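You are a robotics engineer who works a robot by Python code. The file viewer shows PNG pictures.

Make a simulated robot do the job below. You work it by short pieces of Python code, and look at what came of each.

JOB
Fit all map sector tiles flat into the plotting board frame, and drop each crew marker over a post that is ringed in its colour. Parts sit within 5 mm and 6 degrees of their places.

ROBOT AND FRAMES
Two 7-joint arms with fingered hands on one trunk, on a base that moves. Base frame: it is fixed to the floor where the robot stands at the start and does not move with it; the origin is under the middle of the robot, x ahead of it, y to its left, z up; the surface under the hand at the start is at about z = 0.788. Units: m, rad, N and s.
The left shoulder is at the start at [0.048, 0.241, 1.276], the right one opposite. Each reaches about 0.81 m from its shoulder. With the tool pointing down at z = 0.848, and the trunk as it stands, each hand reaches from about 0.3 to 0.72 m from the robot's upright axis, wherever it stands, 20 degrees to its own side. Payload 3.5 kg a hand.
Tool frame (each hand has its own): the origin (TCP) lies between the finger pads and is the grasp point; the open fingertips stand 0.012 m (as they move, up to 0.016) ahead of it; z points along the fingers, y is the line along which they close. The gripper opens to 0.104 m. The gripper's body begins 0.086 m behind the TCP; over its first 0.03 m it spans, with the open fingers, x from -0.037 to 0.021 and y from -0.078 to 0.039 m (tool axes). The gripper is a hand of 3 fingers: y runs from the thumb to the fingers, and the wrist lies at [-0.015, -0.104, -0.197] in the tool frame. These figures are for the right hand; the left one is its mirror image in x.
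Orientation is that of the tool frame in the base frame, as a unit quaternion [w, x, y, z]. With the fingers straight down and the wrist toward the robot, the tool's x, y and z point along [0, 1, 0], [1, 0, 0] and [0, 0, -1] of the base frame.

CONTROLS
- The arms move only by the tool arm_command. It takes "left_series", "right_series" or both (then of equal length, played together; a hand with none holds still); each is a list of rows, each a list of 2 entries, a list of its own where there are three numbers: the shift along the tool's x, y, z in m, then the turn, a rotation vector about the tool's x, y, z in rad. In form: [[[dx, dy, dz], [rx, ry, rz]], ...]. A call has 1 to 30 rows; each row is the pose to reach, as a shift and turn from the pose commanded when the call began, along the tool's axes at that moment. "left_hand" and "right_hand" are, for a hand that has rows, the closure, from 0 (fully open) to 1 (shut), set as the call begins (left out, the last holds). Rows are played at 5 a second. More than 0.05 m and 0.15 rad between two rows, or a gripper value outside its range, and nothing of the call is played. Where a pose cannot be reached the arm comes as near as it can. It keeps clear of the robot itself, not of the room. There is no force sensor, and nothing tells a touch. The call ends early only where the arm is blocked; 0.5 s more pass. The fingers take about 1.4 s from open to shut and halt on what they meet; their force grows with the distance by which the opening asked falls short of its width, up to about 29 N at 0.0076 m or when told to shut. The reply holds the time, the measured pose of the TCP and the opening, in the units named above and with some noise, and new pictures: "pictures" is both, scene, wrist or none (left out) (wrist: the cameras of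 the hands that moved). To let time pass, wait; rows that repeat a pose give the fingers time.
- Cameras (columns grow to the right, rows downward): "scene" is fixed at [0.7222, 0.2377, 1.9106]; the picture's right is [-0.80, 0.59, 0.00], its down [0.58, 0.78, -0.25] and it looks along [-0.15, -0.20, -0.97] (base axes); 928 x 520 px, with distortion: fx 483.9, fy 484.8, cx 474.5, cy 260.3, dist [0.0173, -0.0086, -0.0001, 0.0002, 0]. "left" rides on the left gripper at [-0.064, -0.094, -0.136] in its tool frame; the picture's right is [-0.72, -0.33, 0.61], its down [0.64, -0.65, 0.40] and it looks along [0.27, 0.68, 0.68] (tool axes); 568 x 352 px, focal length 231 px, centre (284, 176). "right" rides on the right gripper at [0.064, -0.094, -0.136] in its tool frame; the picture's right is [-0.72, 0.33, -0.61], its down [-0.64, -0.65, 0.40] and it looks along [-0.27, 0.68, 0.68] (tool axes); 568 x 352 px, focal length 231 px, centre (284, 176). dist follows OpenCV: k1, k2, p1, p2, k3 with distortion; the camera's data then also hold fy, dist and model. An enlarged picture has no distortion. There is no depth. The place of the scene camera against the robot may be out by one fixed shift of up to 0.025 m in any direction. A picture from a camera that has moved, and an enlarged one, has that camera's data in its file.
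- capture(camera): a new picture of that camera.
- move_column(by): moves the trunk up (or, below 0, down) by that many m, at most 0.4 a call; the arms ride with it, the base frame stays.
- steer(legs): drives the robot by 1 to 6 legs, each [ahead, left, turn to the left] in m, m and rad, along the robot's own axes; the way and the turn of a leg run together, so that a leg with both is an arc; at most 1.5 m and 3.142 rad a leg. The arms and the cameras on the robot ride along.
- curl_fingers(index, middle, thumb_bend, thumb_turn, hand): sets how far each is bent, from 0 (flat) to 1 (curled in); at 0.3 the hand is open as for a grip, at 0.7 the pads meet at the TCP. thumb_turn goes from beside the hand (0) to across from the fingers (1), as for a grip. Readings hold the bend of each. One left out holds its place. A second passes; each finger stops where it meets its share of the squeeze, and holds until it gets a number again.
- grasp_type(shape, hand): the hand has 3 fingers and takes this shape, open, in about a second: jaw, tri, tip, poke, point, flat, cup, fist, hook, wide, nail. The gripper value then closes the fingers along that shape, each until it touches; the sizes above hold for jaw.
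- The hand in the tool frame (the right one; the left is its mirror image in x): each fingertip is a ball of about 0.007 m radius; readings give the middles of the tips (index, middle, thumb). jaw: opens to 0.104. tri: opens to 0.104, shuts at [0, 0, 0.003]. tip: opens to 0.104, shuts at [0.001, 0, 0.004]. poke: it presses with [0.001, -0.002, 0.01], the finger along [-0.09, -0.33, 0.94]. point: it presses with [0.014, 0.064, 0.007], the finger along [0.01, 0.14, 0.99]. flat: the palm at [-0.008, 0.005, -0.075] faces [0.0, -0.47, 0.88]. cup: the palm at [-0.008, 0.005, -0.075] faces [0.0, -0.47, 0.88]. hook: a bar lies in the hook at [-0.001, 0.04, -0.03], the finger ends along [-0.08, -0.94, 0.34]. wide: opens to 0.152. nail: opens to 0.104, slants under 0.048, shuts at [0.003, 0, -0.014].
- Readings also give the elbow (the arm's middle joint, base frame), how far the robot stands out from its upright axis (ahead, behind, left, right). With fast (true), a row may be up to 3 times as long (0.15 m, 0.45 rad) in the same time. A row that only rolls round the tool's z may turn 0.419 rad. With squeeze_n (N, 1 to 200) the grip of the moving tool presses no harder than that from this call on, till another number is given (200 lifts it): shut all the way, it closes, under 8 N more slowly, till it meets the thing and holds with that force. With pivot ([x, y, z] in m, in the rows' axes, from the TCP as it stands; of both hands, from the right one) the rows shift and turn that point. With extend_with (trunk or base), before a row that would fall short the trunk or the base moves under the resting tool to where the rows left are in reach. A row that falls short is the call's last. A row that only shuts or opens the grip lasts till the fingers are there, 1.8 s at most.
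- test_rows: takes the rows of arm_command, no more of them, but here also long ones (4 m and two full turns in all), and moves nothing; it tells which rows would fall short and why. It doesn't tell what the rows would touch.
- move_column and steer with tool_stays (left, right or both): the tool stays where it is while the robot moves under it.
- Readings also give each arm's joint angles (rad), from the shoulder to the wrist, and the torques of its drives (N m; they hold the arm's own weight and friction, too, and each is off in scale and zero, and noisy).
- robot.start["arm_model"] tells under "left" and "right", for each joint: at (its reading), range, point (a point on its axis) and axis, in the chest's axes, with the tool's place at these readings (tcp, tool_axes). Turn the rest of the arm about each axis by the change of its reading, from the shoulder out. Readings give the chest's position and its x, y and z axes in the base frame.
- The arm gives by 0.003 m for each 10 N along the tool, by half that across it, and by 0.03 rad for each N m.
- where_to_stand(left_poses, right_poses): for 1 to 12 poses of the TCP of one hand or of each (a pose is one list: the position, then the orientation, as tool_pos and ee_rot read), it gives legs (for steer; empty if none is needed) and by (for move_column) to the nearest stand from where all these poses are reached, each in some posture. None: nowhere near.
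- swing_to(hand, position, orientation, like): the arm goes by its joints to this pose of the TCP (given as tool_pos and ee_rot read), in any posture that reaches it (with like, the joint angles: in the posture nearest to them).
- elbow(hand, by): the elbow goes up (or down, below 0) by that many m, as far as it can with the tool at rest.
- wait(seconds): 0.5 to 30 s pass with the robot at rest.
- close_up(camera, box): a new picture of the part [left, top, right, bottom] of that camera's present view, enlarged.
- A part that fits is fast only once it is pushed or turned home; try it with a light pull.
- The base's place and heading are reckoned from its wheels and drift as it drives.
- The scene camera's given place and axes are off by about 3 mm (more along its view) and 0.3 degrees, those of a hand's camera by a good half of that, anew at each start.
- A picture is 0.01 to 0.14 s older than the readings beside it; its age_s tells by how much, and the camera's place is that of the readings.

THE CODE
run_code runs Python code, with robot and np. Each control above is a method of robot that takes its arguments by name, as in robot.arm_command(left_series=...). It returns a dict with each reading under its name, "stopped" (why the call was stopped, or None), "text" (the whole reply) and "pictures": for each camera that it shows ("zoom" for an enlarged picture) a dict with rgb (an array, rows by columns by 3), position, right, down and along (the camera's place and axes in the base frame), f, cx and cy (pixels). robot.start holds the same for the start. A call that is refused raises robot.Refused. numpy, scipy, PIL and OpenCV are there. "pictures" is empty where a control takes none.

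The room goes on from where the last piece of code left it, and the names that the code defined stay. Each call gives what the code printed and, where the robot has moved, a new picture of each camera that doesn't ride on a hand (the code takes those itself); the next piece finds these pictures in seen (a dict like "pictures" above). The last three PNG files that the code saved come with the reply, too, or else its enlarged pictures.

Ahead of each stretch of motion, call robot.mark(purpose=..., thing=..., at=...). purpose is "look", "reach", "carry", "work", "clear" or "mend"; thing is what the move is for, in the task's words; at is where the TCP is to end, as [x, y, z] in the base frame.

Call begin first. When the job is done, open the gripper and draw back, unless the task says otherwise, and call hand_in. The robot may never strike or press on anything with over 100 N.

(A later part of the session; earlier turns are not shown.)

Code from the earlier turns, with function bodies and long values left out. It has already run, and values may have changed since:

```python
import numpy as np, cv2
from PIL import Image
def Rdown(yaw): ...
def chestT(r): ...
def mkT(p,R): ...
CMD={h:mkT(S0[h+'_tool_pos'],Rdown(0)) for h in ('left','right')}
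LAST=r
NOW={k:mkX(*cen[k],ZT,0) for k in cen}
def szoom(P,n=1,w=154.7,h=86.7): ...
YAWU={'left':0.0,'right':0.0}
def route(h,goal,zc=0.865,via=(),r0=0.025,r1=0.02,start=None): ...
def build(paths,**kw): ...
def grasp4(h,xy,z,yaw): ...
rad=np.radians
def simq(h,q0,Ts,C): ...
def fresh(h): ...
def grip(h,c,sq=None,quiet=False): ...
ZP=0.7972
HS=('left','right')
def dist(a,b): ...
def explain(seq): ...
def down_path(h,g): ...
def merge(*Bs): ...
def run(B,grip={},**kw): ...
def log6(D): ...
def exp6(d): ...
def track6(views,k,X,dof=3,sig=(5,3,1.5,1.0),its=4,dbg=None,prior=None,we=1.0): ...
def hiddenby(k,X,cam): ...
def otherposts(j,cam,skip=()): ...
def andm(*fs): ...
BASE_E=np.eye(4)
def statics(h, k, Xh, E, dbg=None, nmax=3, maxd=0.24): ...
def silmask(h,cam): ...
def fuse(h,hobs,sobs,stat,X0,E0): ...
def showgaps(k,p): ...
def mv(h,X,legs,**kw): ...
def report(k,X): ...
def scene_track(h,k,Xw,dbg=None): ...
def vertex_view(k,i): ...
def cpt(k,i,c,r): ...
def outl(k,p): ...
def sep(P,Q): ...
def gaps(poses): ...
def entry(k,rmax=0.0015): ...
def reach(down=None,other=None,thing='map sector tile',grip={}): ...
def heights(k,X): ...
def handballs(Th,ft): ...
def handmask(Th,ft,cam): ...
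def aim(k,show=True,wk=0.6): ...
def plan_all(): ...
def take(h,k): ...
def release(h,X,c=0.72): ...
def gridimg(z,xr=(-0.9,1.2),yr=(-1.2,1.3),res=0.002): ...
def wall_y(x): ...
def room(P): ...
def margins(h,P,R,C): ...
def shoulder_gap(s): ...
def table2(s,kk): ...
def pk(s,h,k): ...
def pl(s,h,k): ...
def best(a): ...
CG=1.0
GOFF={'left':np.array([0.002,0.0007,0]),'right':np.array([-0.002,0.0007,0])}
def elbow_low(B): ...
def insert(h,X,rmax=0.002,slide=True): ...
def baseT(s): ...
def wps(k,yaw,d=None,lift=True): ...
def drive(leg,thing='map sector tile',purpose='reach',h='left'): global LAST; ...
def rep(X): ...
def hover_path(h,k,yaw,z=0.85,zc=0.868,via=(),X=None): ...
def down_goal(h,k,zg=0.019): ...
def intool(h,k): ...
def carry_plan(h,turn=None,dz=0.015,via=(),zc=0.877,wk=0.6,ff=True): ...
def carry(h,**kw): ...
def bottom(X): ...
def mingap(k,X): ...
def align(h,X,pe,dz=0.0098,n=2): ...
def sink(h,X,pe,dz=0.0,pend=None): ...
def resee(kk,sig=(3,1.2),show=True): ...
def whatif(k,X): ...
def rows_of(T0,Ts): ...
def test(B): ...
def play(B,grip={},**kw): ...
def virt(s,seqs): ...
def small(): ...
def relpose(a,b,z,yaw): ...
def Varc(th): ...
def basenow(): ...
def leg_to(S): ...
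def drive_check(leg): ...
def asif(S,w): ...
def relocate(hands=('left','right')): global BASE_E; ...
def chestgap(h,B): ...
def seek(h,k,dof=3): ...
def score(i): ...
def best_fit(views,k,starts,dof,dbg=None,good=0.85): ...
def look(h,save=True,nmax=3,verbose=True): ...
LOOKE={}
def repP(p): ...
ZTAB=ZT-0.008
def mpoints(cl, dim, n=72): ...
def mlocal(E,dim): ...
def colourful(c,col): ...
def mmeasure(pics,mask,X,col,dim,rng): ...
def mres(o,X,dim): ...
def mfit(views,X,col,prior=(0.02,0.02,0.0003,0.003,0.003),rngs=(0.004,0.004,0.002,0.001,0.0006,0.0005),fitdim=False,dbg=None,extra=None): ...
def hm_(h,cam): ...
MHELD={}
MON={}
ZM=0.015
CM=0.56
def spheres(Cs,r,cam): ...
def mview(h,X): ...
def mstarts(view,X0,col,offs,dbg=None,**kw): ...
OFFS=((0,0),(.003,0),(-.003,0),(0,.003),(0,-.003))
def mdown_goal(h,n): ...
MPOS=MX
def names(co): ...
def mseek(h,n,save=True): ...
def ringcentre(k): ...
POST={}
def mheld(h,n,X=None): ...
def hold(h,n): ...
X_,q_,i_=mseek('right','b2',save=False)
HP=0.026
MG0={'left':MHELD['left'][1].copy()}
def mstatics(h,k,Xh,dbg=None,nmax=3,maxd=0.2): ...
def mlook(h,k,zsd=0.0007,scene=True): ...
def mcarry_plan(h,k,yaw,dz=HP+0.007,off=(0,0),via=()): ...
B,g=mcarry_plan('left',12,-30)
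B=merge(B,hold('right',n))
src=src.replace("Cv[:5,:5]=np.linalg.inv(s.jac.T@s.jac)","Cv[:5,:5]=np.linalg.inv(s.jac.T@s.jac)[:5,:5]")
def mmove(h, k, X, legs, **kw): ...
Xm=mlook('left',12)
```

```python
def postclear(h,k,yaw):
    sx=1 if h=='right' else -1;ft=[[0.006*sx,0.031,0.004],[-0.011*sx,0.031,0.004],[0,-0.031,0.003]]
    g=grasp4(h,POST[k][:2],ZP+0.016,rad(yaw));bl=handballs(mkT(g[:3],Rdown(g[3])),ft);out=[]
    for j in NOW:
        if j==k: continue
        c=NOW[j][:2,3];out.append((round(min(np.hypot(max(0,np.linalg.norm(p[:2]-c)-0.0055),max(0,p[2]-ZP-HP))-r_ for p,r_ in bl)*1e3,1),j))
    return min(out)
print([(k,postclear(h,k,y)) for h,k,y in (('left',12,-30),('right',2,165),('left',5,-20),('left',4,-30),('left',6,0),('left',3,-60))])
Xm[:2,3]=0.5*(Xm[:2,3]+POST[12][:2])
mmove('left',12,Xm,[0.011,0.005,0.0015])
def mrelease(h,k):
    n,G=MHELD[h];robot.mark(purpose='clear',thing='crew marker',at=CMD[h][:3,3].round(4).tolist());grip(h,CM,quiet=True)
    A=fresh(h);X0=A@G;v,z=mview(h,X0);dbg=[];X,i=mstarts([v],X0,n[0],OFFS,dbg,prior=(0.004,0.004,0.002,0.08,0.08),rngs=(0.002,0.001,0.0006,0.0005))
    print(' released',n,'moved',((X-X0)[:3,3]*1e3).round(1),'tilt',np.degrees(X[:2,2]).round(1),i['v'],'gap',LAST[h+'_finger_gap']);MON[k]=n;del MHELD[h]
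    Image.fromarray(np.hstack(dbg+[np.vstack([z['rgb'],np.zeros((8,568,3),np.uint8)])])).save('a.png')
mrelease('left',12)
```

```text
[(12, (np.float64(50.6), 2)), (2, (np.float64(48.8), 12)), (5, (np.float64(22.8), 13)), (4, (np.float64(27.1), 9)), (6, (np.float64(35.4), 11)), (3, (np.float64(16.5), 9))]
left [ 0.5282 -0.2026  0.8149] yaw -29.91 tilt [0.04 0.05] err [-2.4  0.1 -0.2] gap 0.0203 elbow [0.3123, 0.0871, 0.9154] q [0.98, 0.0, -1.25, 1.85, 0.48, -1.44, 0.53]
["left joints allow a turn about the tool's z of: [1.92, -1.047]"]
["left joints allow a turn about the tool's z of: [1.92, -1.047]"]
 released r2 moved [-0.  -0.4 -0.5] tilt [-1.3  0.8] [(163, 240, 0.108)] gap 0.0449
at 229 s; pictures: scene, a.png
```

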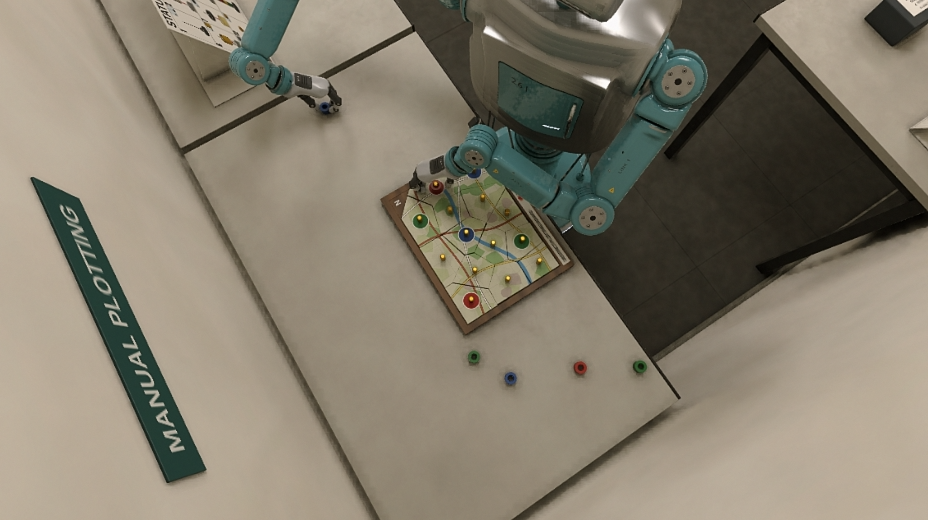

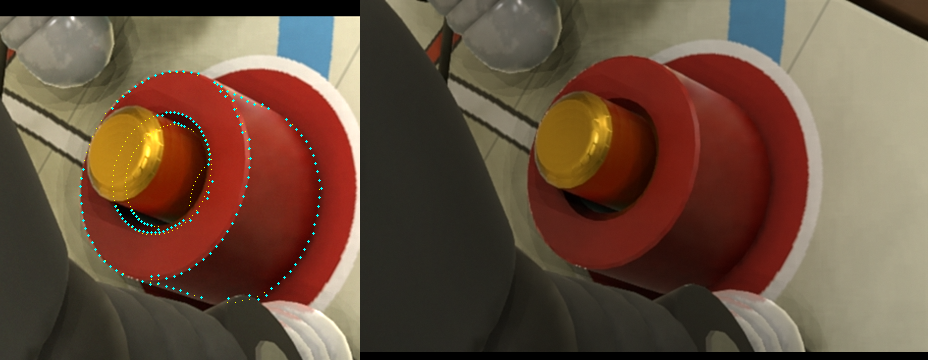

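```python
def mreach_plan(h,n,yaw,off=(-0.0008,0),z=None,via=()):
    g=grasp4(h,rep(MPOS[n])[:2,3]+off,ZTAB+ZM+0.0003 if z is None else z,rad(yaw))
    B=build({h:route(h,g,zc=0.862,r0=0.03,r1=0.022,via=via)},v0=0.008,v1=0.005,acc=0.008);elbow_low(B);return B,g
def armsgap(B):
    P={}
    for h in HS:
        s=simq(h,LAST[h+'_joint angles'],B[h][0],chestT(LAST));sx=1 if h=='right' else -1;P[h]=[]
        for T,a in zip(B[h][0],s):
            w=(T@[-0.015*sx,-0.104,-0.197,1])[:3];e=a[1]
            P[h].append(np.array([T[:3,3],(T@[0,0.04,-0.03,1])[:3],(T@[0,-0.03,-0.1,1])[:3],(T@[0.064*sx,-0.094,-0.136,1])[:3]]+[w+(e-w)*t for t in np.linspace(0,1,5)]))
    return np.array([np.linalg.norm(a[:,None]-b[None],axis=-1).min() for a,b in zip(P['left'],P['right'])]).round(2)
Bl,gl=mreach_plan('left','g1',5);Br,gr=mcarry_plan('right',2,165,off=(0.002,-0.001))
B=merge(Bl,Br);print(test(B),armsgap(B));print(np.array([T[:3,3] for T in B['left'][0]]).round(3))
```

```text
elbow guess left lowest [0.311 0.086 0.922] room 0.304 at [0.3  0.19 0.99] end q [ 1.21  0.25 -0.83  0.97  0.72 -1.03  0.13] ikerr 0.0000
 elbow guess right lowest [ 0.594 -0.465  1.041] room 0.106 at [ 0.53 -0.62  1.09] end q [ 1.42  0.68 -1.47  2.14  1.83 -1.27 -1.08] ikerr 0.0000
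(True, '16 rows: every row is in reach') [0.32 0.32 0.33 0.34 0.34 0.35 0.34 0.33 0.33 0.33 0.34 0.34 0.34 0.33
 0.33 0.34]
[[ 0.531 -0.203  0.826]
 [ 0.532 -0.2    0.845]
 [ 0.54  -0.181  0.859]
 [ 0.553 -0.151  0.862]
 [ 0.569 -0.113  0.862]
 [ 0.587 -0.073  0.862]
 [ 0.604 -0.032  0.862]
 [ 0.622  0.008  0.862]
 [ 0.64   0.049  0.862]
 [ 0.657  0.089  0.862]
 [ 0.675  0.129  0.862]
 [ 0.69   0.164  0.86 ]
 [ 0.699  0.186  0.844]
 [ 0.699  0.186  0.821]
 [ 0.699  0.186  0.805]
 [ 0.699  0.186  0.796]]
at 229 s; pictures: scene
```

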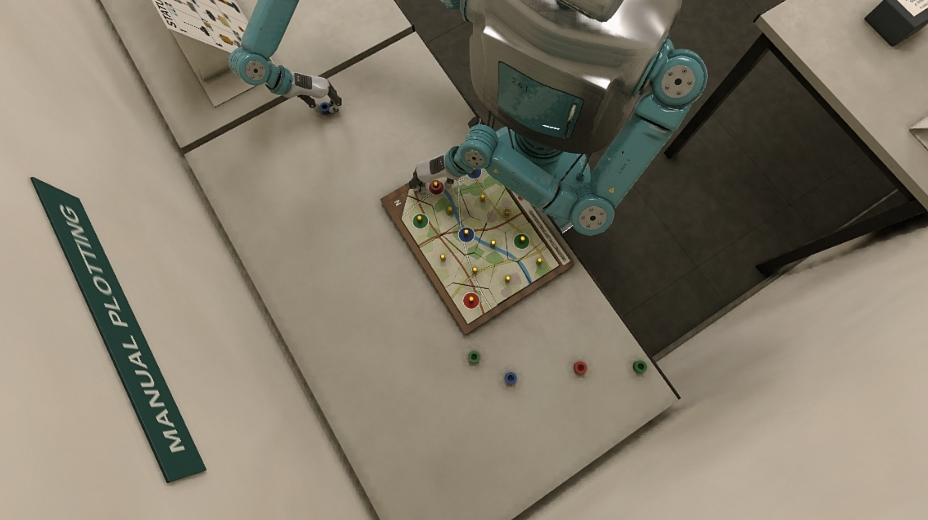

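```python
robot.mark(purpose='carry',thing='crew marker',at=gr[:3].round(4).tolist());play(B)
Xg,q,i=mseek('left','g1');Image.open('a.png').save('b.png')
Xm=mlook('right',2)
```

```text
left [0.699  0.1849 0.7964] yaw 5.08 tilt [ 0.   -0.01] err [-0.3 -1.5 -0. ] gap 0.045 elbow [0.314, 0.1795, 0.9781] q [1.19, 0.24, -0.8, 0.99, 0.7, -1.05, 0.12]
right [ 0.43   -0.1808  0.8483] yaw 165.16 tilt [-0.01 -0.15] err [0.3 0.2 1.7] gap 0.0207 elbow [0.5937, -0.4667, 1.0414] q [1.43, 0.68, -1.48, 2.14, 1.83, -1.27, -1.07]
["left joints allow a turn about the tool's z of: [0.524, -1.222]", "right joints allow a turn about the tool's z of: [0.873, -2.618]"]
  g1 hand cam vs scene [-0.3 -1.9 -0.5] in tool [ 1.5  1.5 15.7] [(215, 236, 0.039)]
  b2 in tool [ -1.9    1.81 -16.31] th 119.78 tilt [ 0.87 -0.41] [(187, 238, 0.057)] tips r [21.2 20.4 15. ] h [12.9 13.4 13.6]
  statics [(2, (0.69, 0.95, 0.11)), (10, (0.6, 0.917, 0.05)), (8, (0.52, 0.945, 0.13))] cam err [-2.7  0.9 -1.1] maxres 2.4
  hand: off post [ 0.2   0.27 33.65] tilt [-0.9  0.6] sd [0.26 0.33 0.39]
  scene: off post [ 0.07  1.52 33.7 ] [(156, 204, 0.09)] [0.25 0.22] used
at 233 s; pictures: scene, b.png, a.png
```

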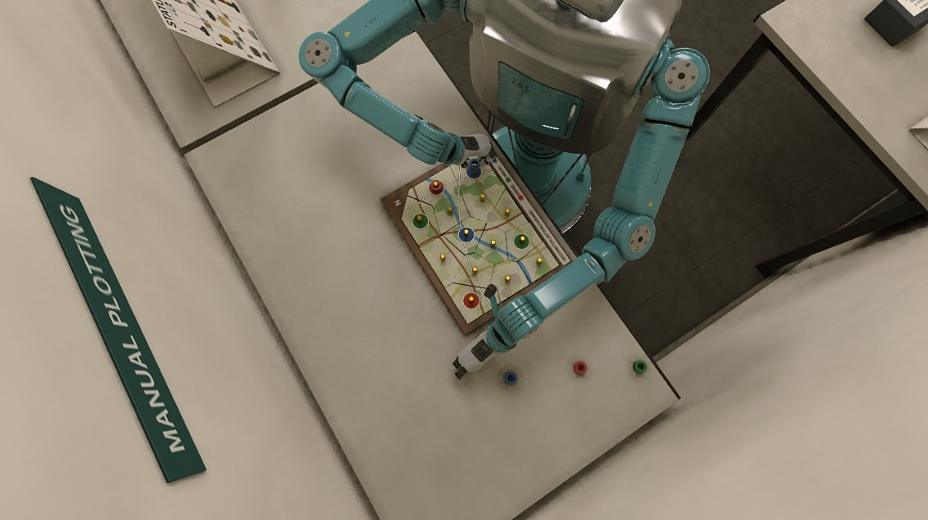

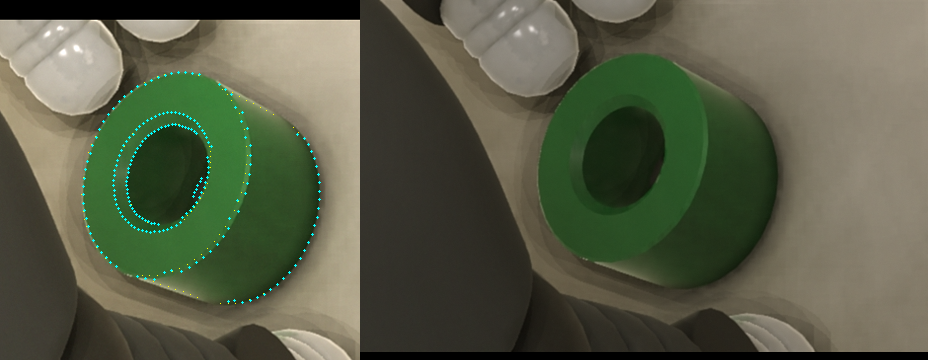

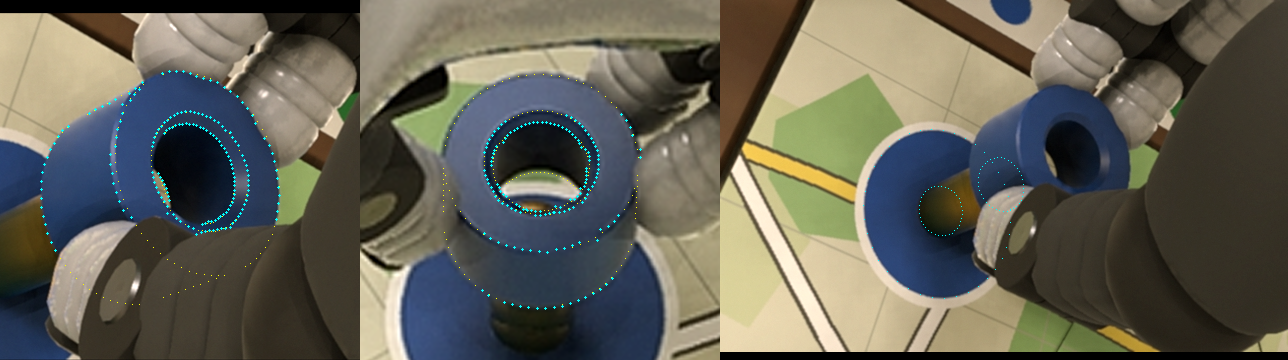

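```python
INS=[0.030,0.0268,0.0235,0.0185,0.012,0.0055,0.002]
def mmove(h,k,X,legs,other=None,**kw):
    d0=POST[k]-X[:3,3];Ts=[]
    for dz in legs:
        T=CMD[h].copy();T[:3,3]+=BASE_E[:3,:3].T@(d0+[0,0,dz]);Ts.append(T)
    B={h:(Ts,np.array([*Ts[-1][:3,3],YAWU[h]]))}
    if other: B=merge(B,hold(other,len(Ts)))
    ok,msg=test(B)
    if not ok: raise RuntimeError(msg)
    robot.mark(purpose='carry',thing='crew marker',at=Ts[-1][:3,3].round(4).tolist());return play(B,**kw)
mmove('right',2,Xm,INS,other='left',grip={'left':CG},squeeze_n=8)
mheld('left','g1',Xg);MG0['left']=MHELD['left'][1].copy();Image.open('a.png').save('b.png')
Xm=mlook('right',2)
```

```text
right [ 0.4307 -0.1813  0.8151] yaw 165.11 tilt [-0.2  -0.03] err [1.1 0.6 0.1] gap 0.0206 elbow [0.5927, -0.4682, 1.0284] q [1.36, 0.67, -1.52, 2.1, 1.77, -1.24, -1.12]
left [0.6994 0.1847 0.7966] yaw 5.07 tilt [ 0.01 -0.04] err [ 0.1 -1.7  0.1] gap 0.0212 elbow [0.3142, 0.1779, 0.981] q [1.19, 0.24, -0.8, 0.98, 0.7, -1.05, 0.12]
["left joints allow a turn about the tool's z of: [0.524, -1.222]", "right joints allow a turn about the tool's z of: [1.047, -2.618]"]
  g1 in tool [  1.86   1.55 -15.68] th -95.44 tilt [1.04 0.67] [(182, 235, 0.05)] tips radius [18.8 19.1 18. ] height [11.6 12.5 12.2] gap 0.0212
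  b2 in tool [ -1.82   2.29 -16.09] th 119.80 tilt [ 1.71 -0.74] [(122, 230, 0.077)] tips r [21.5 20.6 16.4] h [12.9 13.5 12.1]
  statics [(2, (0.56, 0.926, 0.06)), (8, (0.62, 0.933, 0.16))] cam err [-3.5  0.3 -0.4] maxres 2.9
  hand: off post [ 0.54 -0.7   1.44] tilt [-1.6  1.2] sd [0.3  0.39 0.46]
  scene: off post [0.13 0.2  1.43] [(116, 187, 0.076)] [0.28 0.22] used
at 235 s; pictures: scene, b.png, a.png
```

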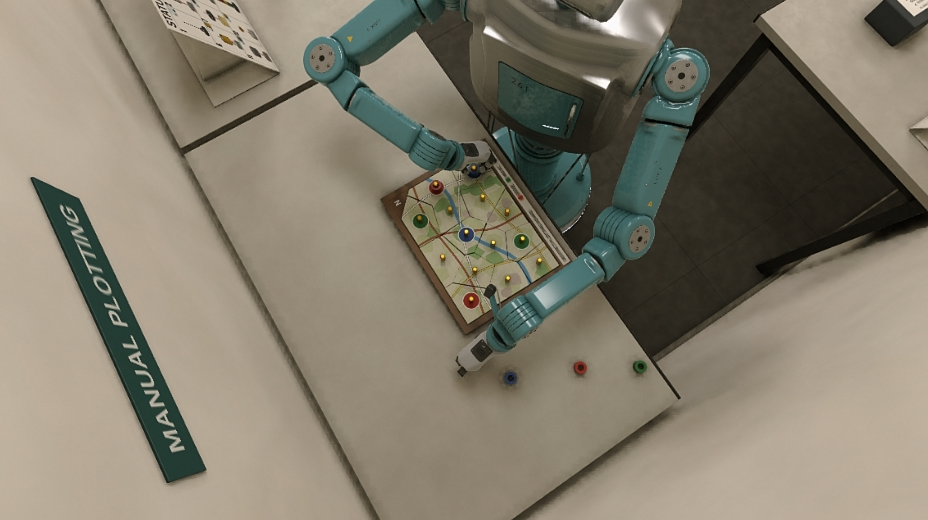

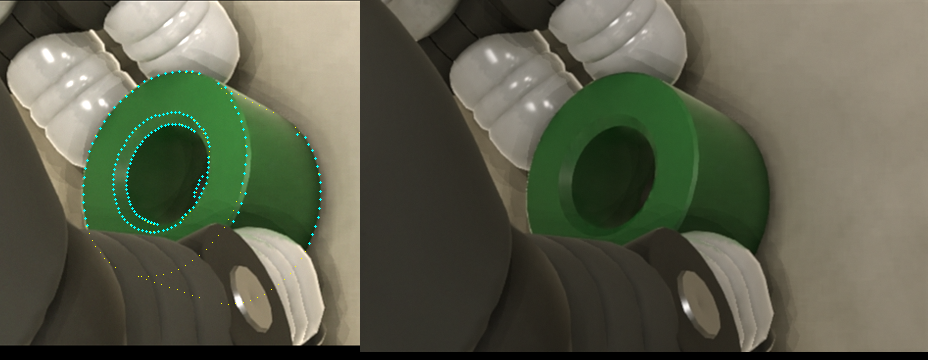

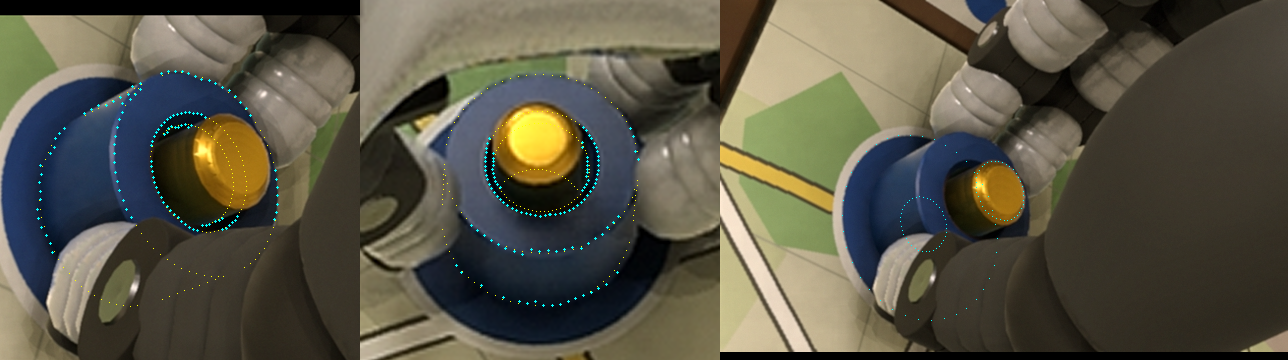

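```python
mrelease('right',2)
gp=np.array([0.56,-0.44,0.90,rad(145)])
Br=build({'right':route('right',gp,zc=0.868,r0=0.03,r1=0.001)},v0=0.008,v1=0.008);elbow_low(Br)
Bl,gl=mcarry_plan('left',5,-20,off=(-0.0005,0.001))
B=merge(Bl,Br);print(test(B),armsgap(B));print(np.array([T[:3,3] for T in B['right'][0]]).round(3))
```

```text
["right joints allow a turn about the tool's z of: [1.047, -2.618]"]
 released b2 moved [ 0.5 -1.1  0.9] tilt [ 0.7 -0. ] [(166, 238, 0.108)] gap 0.0446
 elbow guess right lowest [ 0.591 -0.467  1.033] room 0.106 at [ 0.53 -0.61  1.09] end q [ 1.42  1.6  -1.33  2.03  2.18 -1.54 -1.7 ] ikerr 0.0000
 elbow guess left lowest [0.332 0.084 0.947] room 0.310 at [0.31 0.19 1.  ] end q [ 1.09 -0.05 -1.09  1.61  0.52 -1.42  0.48] ikerr 0.0000
(True, '13 rows: every row is in reach') [0.33 0.33 0.34 0.34 0.34 0.33 0.31 0.3  0.29 0.27 0.26 0.25 0.24]
[[ 0.43  -0.182  0.827]
 [ 0.43  -0.183  0.848]
 [ 0.44  -0.203  0.868]
 [ 0.457 -0.237  0.875]
 [ 0.476 -0.274  0.879]
 [ 0.495 -0.312  0.884]
 [ 0.514 -0.349  0.889]
 [ 0.532 -0.384  0.893]
 [ 0.545 -0.411  0.896]
 [ 0.555 -0.429  0.899]
 [ 0.56  -0.44   0.9  ]
 [ 0.56  -0.44   0.9  ]
 [ 0.56  -0.44   0.9  ]]
at 236 s; pictures: scene, a.png
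```

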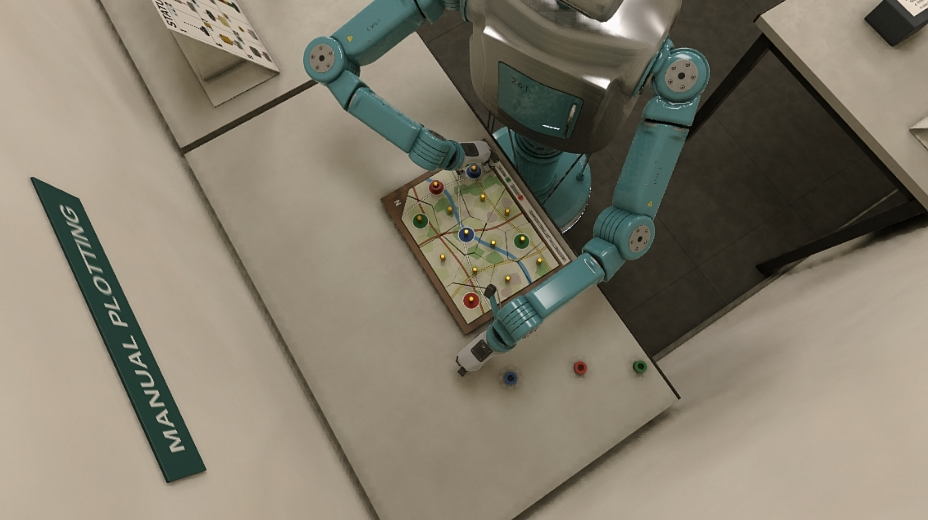

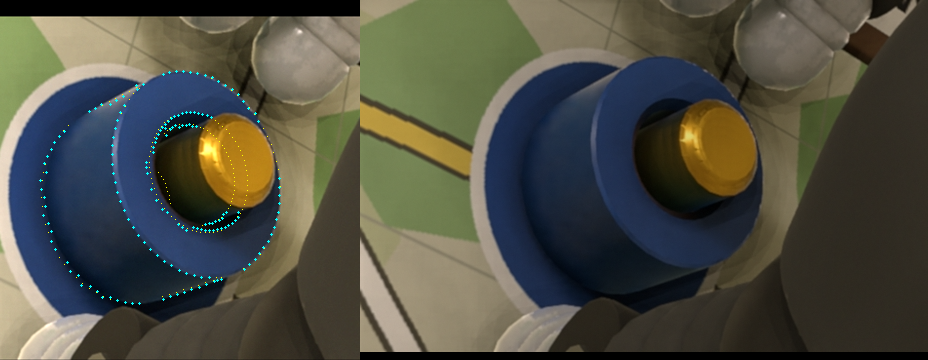

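```python
robot.mark(purpose='carry',thing='crew marker',at=gl[:3].round(4).tolist());play(B,{'right':0.0})
Xm=mlook('left',5)
```

```text
left [ 0.611  -0.1518  0.8464] yaw -19.82 tilt [-0.11  0.03] err [-2.   0.9  0.5] gap 0.0195 elbow [0.3414, 0.0965, 0.9574] q [1.14, -0.02, -1.15, 1.61, 0.57, -1.39, 0.55]
right [ 0.5592 -0.441   0.9004] yaw 144.97 tilt [0.15 0.05] err [-0.8 -1.   0.4] gap 0.096 elbow [0.4539, -0.6835, 1.1275] q [1.36, 1.61, -1.27, 2.04, 2.18, -1.54, -1.7]
["left joints allow a turn about the tool's z of: [1.571, -1.222]", "right joints allow a turn about the tool's z of: [1.571, -2.094]"]
  g1 in tool [  2.52   1.68 -15.72] th -95.43 tilt [0.29 1.  ] [(180, 235, 0.058)] tips r [18.4 19.7 17.8] h [12.  11.9 12.5]
  statics [(5, (0.72, 0.973, 0.09)), (13, (0.57, 0.966, 0.05)), (12, (0.81, 0.973, 0.09))] cam err [ 1.  -1.9 -1.2] maxres 1.2
  hand: off post [-1.22  0.52 32.41] tilt [0.6 1. ] sd [0.33 0.24 0.37]
  scene: off post [-0.57  1.32 32.4 ] [(68, 102, 0.107)] [0.22 0.22] used
at 248 s; pictures: scene, a.png
```

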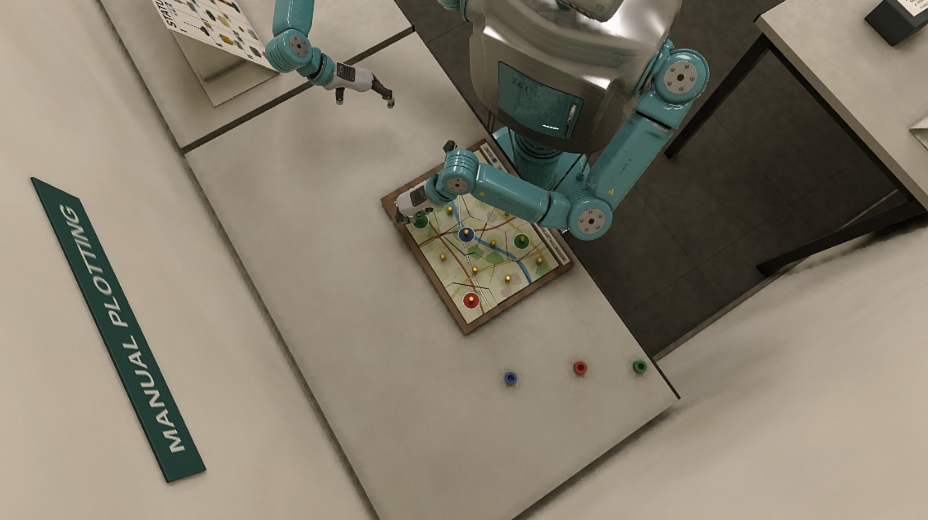

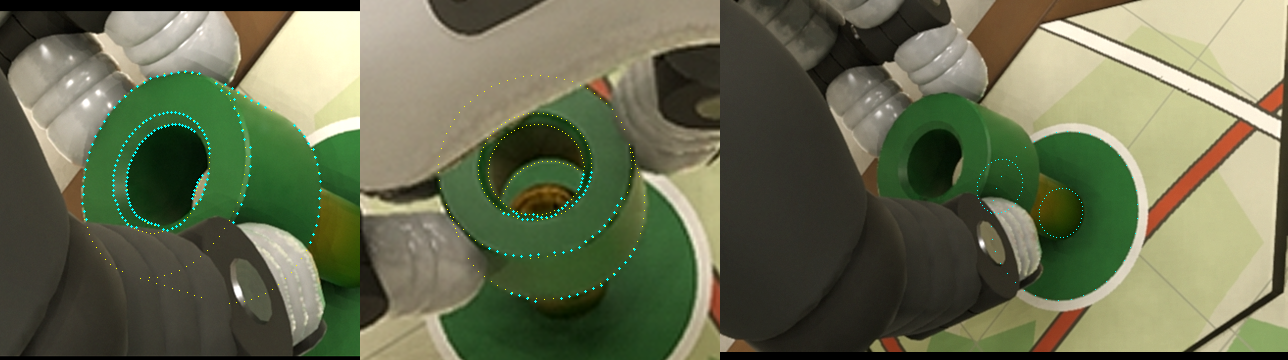

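```python
print(LAST['time_s'])
mmove('left',5,Xm,INS);print(LAST['time_s']);Xm=mlook('left',5)
```

```text
239.4
left [ 0.6135 -0.1541  0.8151] yaw -19.87 tilt [-0.19  0.  ] err [-0.4 -0.4 -0.3] gap 0.0194 elbow [0.3307, 0.0946, 0.9493] q [1.11, -0.01, -1.2, 1.57, 0.54, -1.31, 0.55]
["left joints allow a turn about the tool's z of: [1.571, -1.222]"]
251.9
  g1 in tool [  2.21   1.28 -16.01] th -95.41 tilt [-2.21  0.18] [(119, 239, 0.082)] tips r [18.3 19.5 17.6] h [12.8 11.9 13.6]
  statics [(5, (0.57, 0.963, 0.09)), (12, (0.75, 0.976, 0.08)), (13, (0.51, 0.961, 0.05))] cam err [ 0.2 -0.4 -0.1] maxres 1.1
  hand: off post [ 0.5  -0.34  1.74] tilt [-2.  1.] sd [0.4  0.26 0.45]
  scene: off post [1.27 0.17 1.76] [(74, 87, 0.097)] [0.2 0.2] used
at 261 s; pictures: scene, a.png
```

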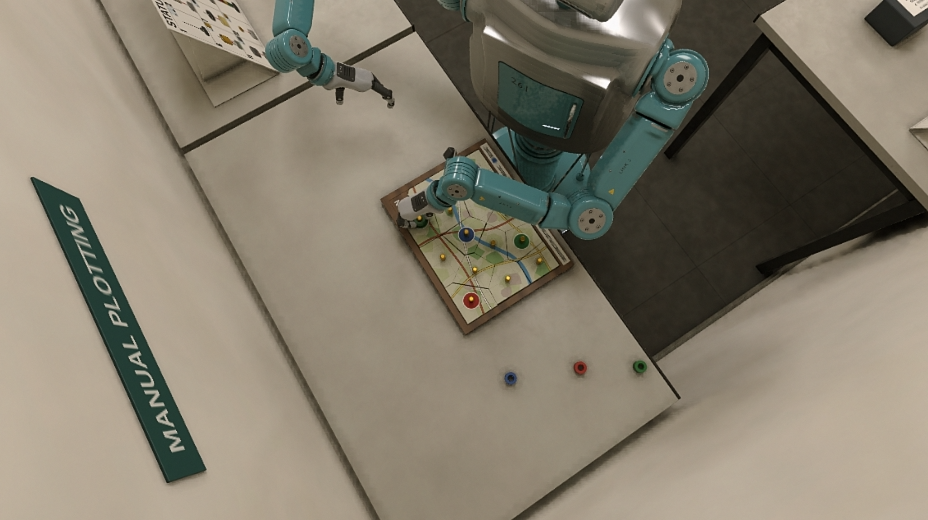

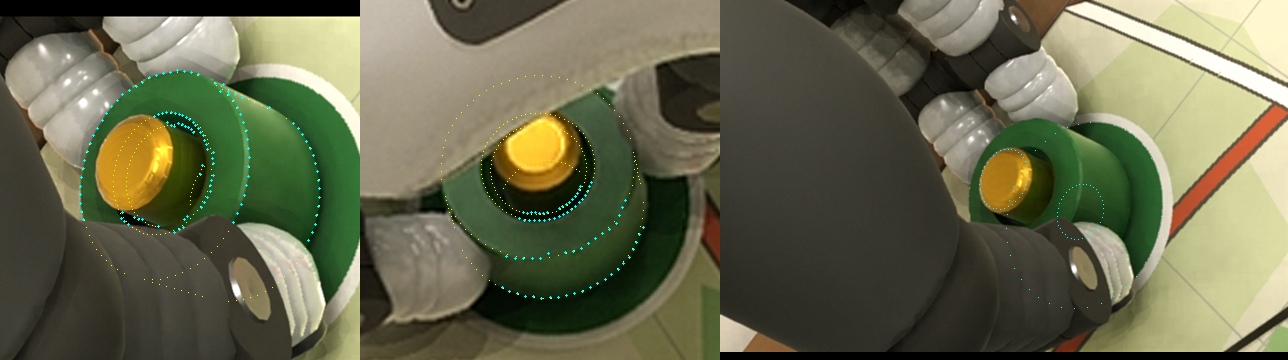

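```python
f0=(LAST['right_fingertips'],LAST['right_joint angles'],LAST['time_s'])
mrelease('left',5)
print(f0,(LAST['right_fingertips'],LAST['right_joint angles'],LAST['time_s']))
B,g=mreach_plan('left','b1',10,off=(-0.0003,-0.0012));print(test(B))
```

```text
["left joints allow a turn about the tool's z of: [1.571, -1.222]"]
 released g1 moved [-2.   0.1  0.4] tilt [-0.3 -0.1] [(174, 238, 0.091)] gap 0.0436
([[0.0056, 0.0573, 0.0031], [-0.0111, 0.0582, 0.003], [0.0003, -0.0591, 0.002]], [1.365, 1.606, -1.274, 2.035, 2.182, -1.539, -1.7], 251.9) ([[0.0056, 0.0573, 0.0031], [-0.0111, 0.0582, 0.003], [0.0003, -0.0591, 0.002]], [1.365, 1.606, -1.274, 2.035, 2.182, -1.539, -1.7], 263.1)
 elbow guess left lowest [0.334 0.095 0.954] room 0.267 at [0.27 0.23 1.01] end q [ 1.21  0.43 -0.84  1.    0.84 -1.    0.09] ikerr 0.0000
(True, '16 rows: every row is in reach')
at 266 s; pictures: scene, a.png
```

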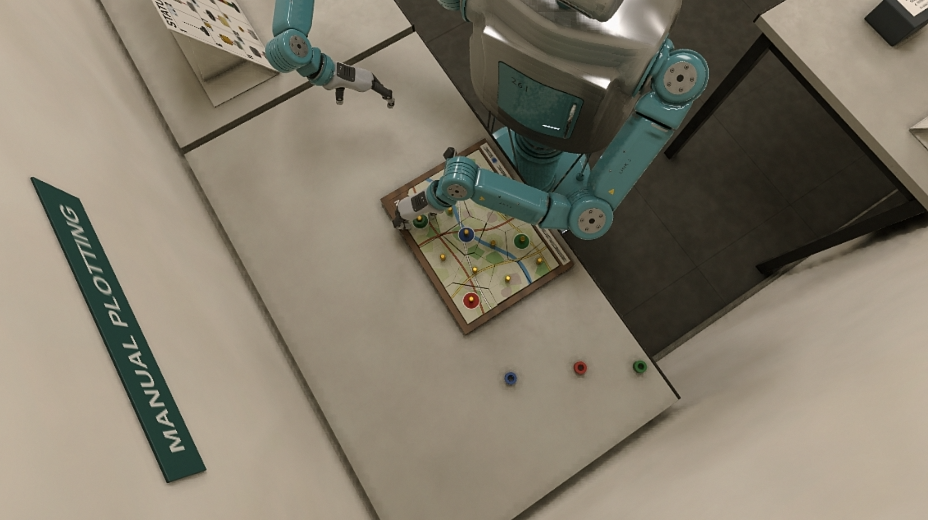

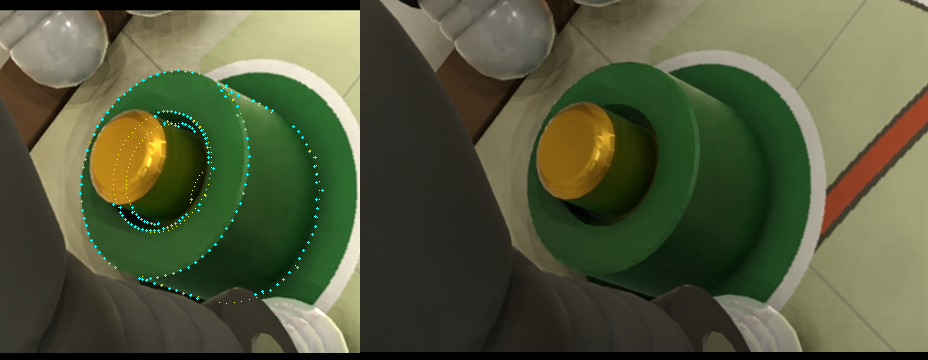

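```python
robot.mark(purpose='reach',thing='crew marker',at=g[:3].round(4).tolist());play(B)
t0=LAST['time_s']
Xg,q,i=mseek('left','b1')
p1=szoom(np.array([0.52,-0.17,ZP]))[0];p2=szoom(np.array([0.52,-0.17,ZP]))[0]
Image.fromarray(p1['rgb']).save('b.png')
d=np.abs(cv2.GaussianBlur(p1['rgb'].astype(np.float32),(0,0),1.5)-cv2.GaussianBlur(p2['rgb'].astype(np.float32),(0,0),1.5)).max(-1);print(t0,d.max(),np.unravel_index(d.argmax(),d.shape))
```

```text
left [0.6608 0.2718 0.7967] yaw 9.87 tilt [-0.03 -0.1 ] err [-0.6 -0.9  0.2] gap 0.0435 elbow [0.2799, 0.2197, 0.9854] q [1.19, 0.43, -0.81, 1.01, 0.82, -1.01, 0.09]
["left joints allow a turn about the tool's z of: [0.524, -1.396]"]
  b1 hand cam vs scene [-0.9 -0.8 -0.2] in tool [ 3.3  1.  15.5] [(224, 234, 0.051)]
269.9 1.8465424 (np.int64(21), np.int64(337))
at 272 s; pictures: scene, a.png, b.png
```

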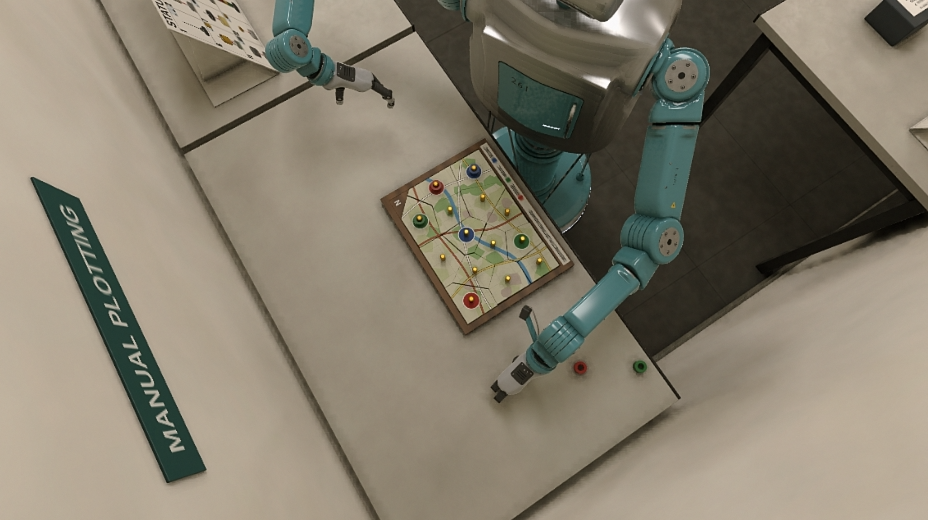

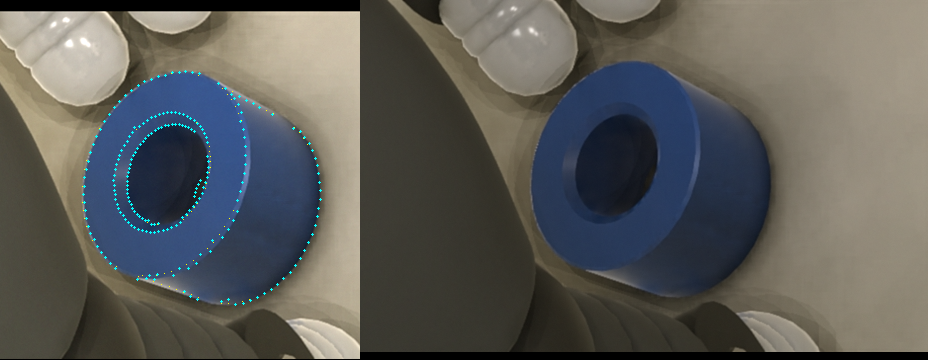

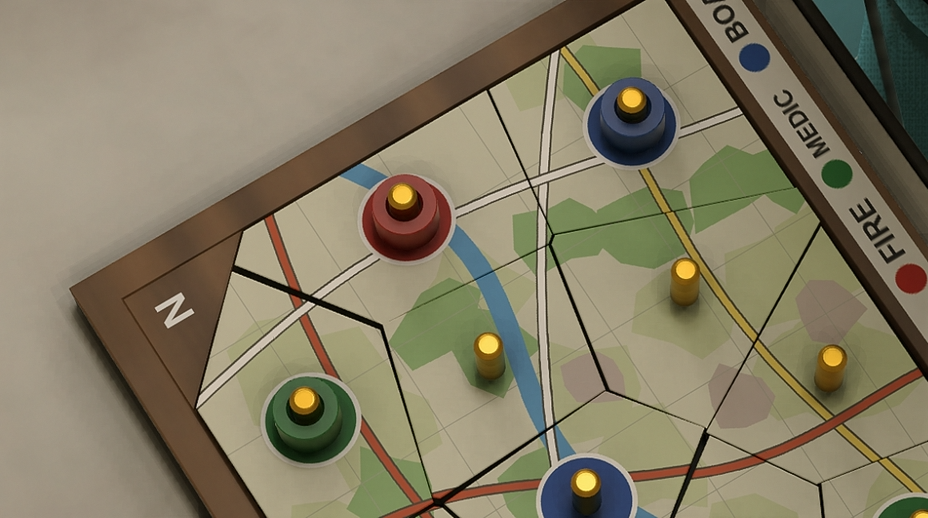

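```python
def mtake(h,n,X):
    grip(h,CG,8,quiet=True);mheld(h,n,X);MG0[h]=MHELD[h][1].copy()
    if not 0.016<LAST[h+'_finger_gap']<0.025: raise RuntimeError('check the grip')
def mcarry(h,k,yaw,off=(0,0)):
    B,g=mcarry_plan(h,k,yaw,off=off);ok,msg=test(B)
    if not ok: raise RuntimeError(msg)
    robot.mark(purpose='carry',thing='crew marker',at=g[:3].round(4).tolist());play(B);return mlook(h,k)
mtake('left','b1',Xg);Xm=mcarry('left',4,-35)
```

```text
["left joints allow a turn about the tool's z of: [0.524, -1.396]"]
  b1 in tool [  2.89  -0.46 -15.65] th -100.25 tilt [-0.17 -0.75] [(155, 238, 0.077)] tips radius [19.  19.1 17.8] height [12.4 11.9 12.5] gap 0.0183
 elbow guess left lowest [0.267 0.19  0.945] room 0.263 at [0.25 0.24 0.99] end q [ 1.05  0.36 -1.03  1.95  0.85 -1.36  0.21] ikerr 0.0000
left [ 0.5401 -0.0606  0.8459] yaw -34.81 tilt [ 0.04 -0.06] err [-0.6 -1.9  0.1] gap 0.0195 elbow [0.2716, 0.1923, 0.9486] q [1.06, 0.37, -1.05, 1.96, 0.85, -1.34, 0.23]
["left joints allow a turn about the tool's z of: [3.142, -1.222]"]
  b1 in tool [  3.04  -0.52 -15.41] th -100.24 tilt [-2.1   1.75] [(164, 237, 0.071)] tips r [19.7 19.2 17.3] h [11.6 11.4 12.5]
  statics [(4, (0.67, 0.975, 0.05)), (13, (0.94, 0.981, 0.06)), (10, (0.92, 0.969, 0.04))] cam err [ 0.2  0.4 -0.8] maxres 1.0
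  hand: off post [-0.09 -1.25 32.75] tilt [-0.8  2.6] sd [0.34 0.27 0.45]
  scene: off post [ 1.5  -1.39 32.77] [(30, 50, 0.066)] [0.2 0.3] NOT used
at 291 s; pictures: scene, a.png
```

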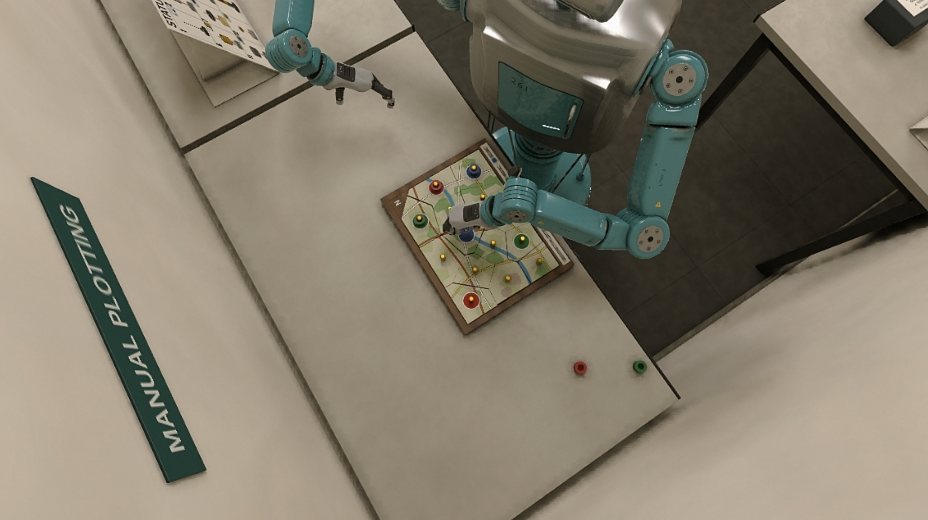

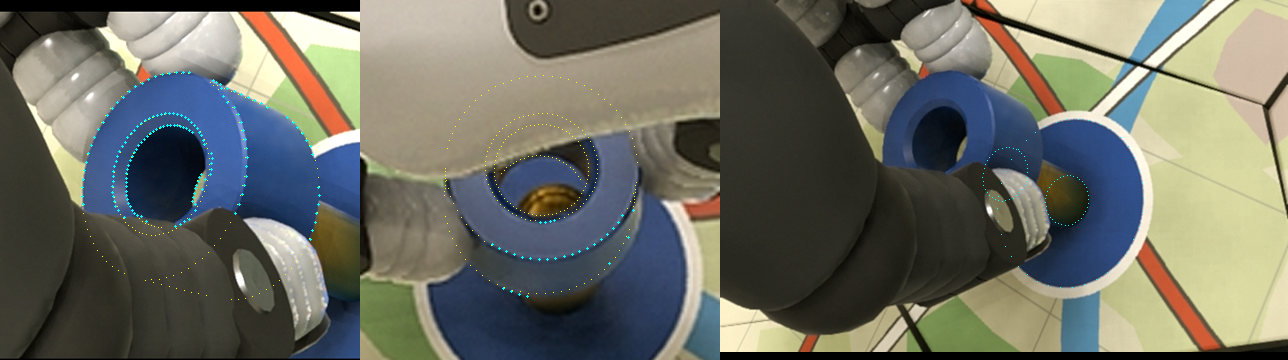

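```python
Xm[:2,3]+=[0.0005,0.0003]
mmove('left',4,Xm,INS)
def mquick(h,k):
    n,G=MHELD[h];A=fresh(h);X0=A@G;v,z=mview(h,X0);dbg=[];X,i=mstarts([v],X0,n[0],OFFS[:1],dbg,prior=(0.004,0.004,0.001,0.08,0.08),rngs=(0.002,0.001,0.0006,0.0005))
    print(' slip in the grip',((X-X0)[:3,3]*1e3).round(1),'off post',(((LOOKE[h]@X)[:3,3]-POST[k])*1e3).round(1),'tilt',np.degrees(X[:2,2]).round(1),i['v'])
    Image.fromarray(np.hstack(dbg+[np.vstack([z['rgb'],np.zeros((8,568,3),np.uint8)])])).save('b.png')
    return np.linalg.norm((X-X0)[:3,3])<0.0025 and i['v'][0][0]>90 and (LOOKE[h]@X)[2,3]-ZP<0.004
if mquick('left',4): mrelease('left',4)
```

```text
left [ 0.5405 -0.0589  0.8146] yaw -34.78 tilt [-0.04 -0.02] err [ 0.2 -1.2 -0.6] gap 0.0191 elbow [0.2602, 0.1917, 0.9349] q [1.01, 0.38, -1.08, 1.92, 0.81, -1.27, 0.2]
["left joints allow a turn about the tool's z of: [3.142, -1.222]"]
 slip in the grip [-0.5 -0.4  0.3] off post [-0.3 -0.2  1.6] tilt [-0.9  1.8] [(102, 237, 0.107)]
["left joints allow a turn about the tool's z of: [3.142, -1.222]"]
 released b1 moved [-0.8 -0.3  0.6] tilt [-1.4  0.4] [(172, 238, 0.119)] gap 0.0452
at 298 s; pictures: scene, b.png, a.png
```

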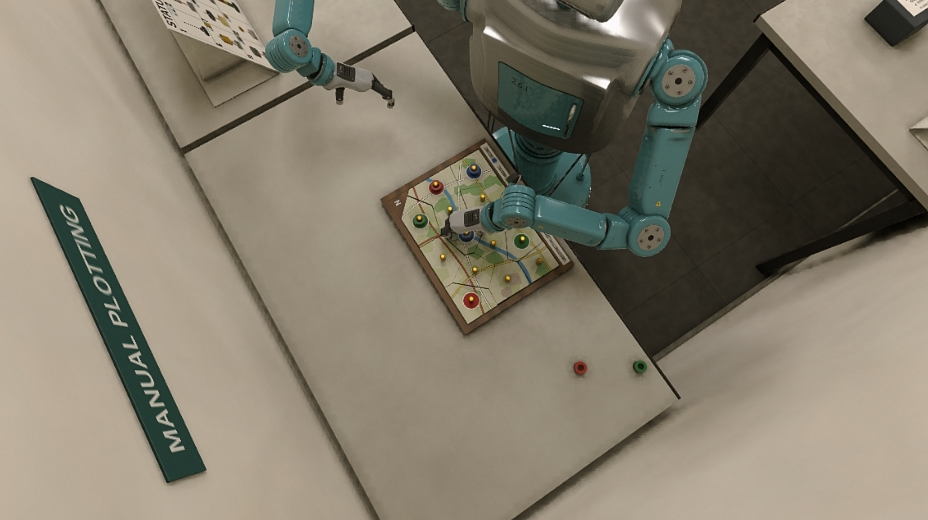

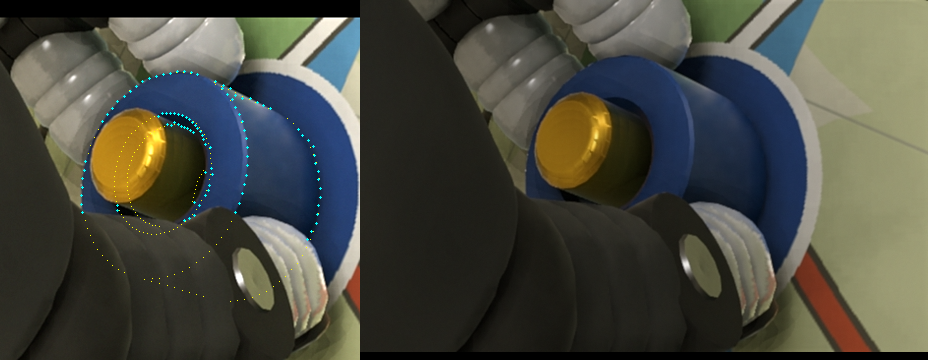

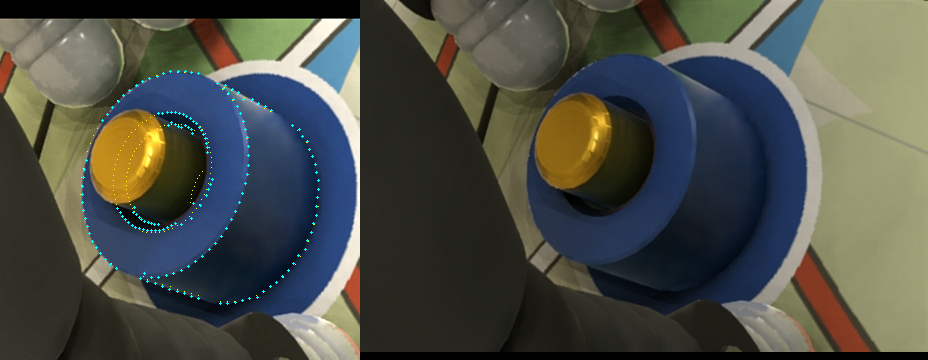

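```python
def mfetch(h,n,yaw,off):
    B,g=mreach_plan(h,n,yaw,off=off);ok,msg=test(B)
    if not ok: raise RuntimeError(msg)
    robot.mark(purpose='reach',thing='crew marker',at=g[:3].round(4).tolist());play(B)
    X,q,i=mseek(h,n)
    if abs(q[0]-GOFF[h][0])>0.003 or abs(q[1])>0.0045 or not 0.0125<q[2]<0.0178 or i['v'][0][0]<150: raise RuntimeError('off centre')
    mtake(h,n,X)
mfetch('left','r1',0,(-0.0008,-0.0002));Image.open('a.png').save('b.png');Xm=mcarry('left',6,-25)
```

```text
elbow guess left lowest [0.261 0.193 0.942] room 0.214 at [0.14 0.29 1.01] end q [ 0.95  0.89 -0.7   1.37  1.21 -1.   -0.24] ikerr 0.0000
left [0.5181 0.3485 0.7959] yaw -0.11 tilt [-0.04 -0.21] err [-0.6 -0.9 -0.6] gap 0.0456 elbow [0.1437, 0.2832, 0.9862] q [0.93, 0.88, -0.68, 1.37, 1.2, -1.0, -0.24]
["left joints allow a turn about the tool's z of: [0.873, -2.618]"]
  r1 hand cam vs scene [-1.7 -0.9  0. ] in tool [ 2.2  0.3 14.9] [(222, 236, 0.046)]
["left joints allow a turn about the tool's z of: [0.873, -2.618]"]
  r1 in tool [  1.26   3.27 -15.16] th -90.21 tilt [1.39 0.58] [(183, 233, 0.056)] tips radius [19.1 19.8 18.3] height [11.5 11.7 12.3] gap 0.02
 elbow guess left lowest [0.277 0.212 0.98 ] room 0.216 at [0.14 0.29 1.01] end q [ 1.17  0.41 -0.92  1.49  1.02 -1.21 -0.07] ikerr 0.0000
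left [0.6306 0.0774 0.8447] yaw -25.07 tilt [-0.1  -0.16] err [-0.8 -0.7 -0.6] gap 0.0184 elbow [0.2804, 0.2141, 0.9811] q [1.17, 0.41, -0.92, 1.5, 1.01, -1.21, -0.07]
["left joints allow a turn about the tool's z of: [1.047, -1.745]"]
  r1 in tool [  1.42   3.32 -15.53] th -90.20 tilt [0.86 1.97] [(182, 230, 0.05)] tips r [19.4 20.1 18.1] h [11.5 12.1 12.8]
  statics [(6, (0.72, 0.959, 0.11)), (11, (0.96, 0.982, 0.08)), (0, (0.93, 0.98, 0.07))] cam err [-0.5  1.4  0.3] maxres 1.4
  hand: off post [ 0.22  0.07 31.27] tilt [1.4 1.5] sd [0.35 0.23 0.39]
  scene: off post [ 0.22  0.07 31.27] [(0, 0, 9)] [3. 3.] NOT used
at 321 s; pictures: scene, b.png, a.png
```

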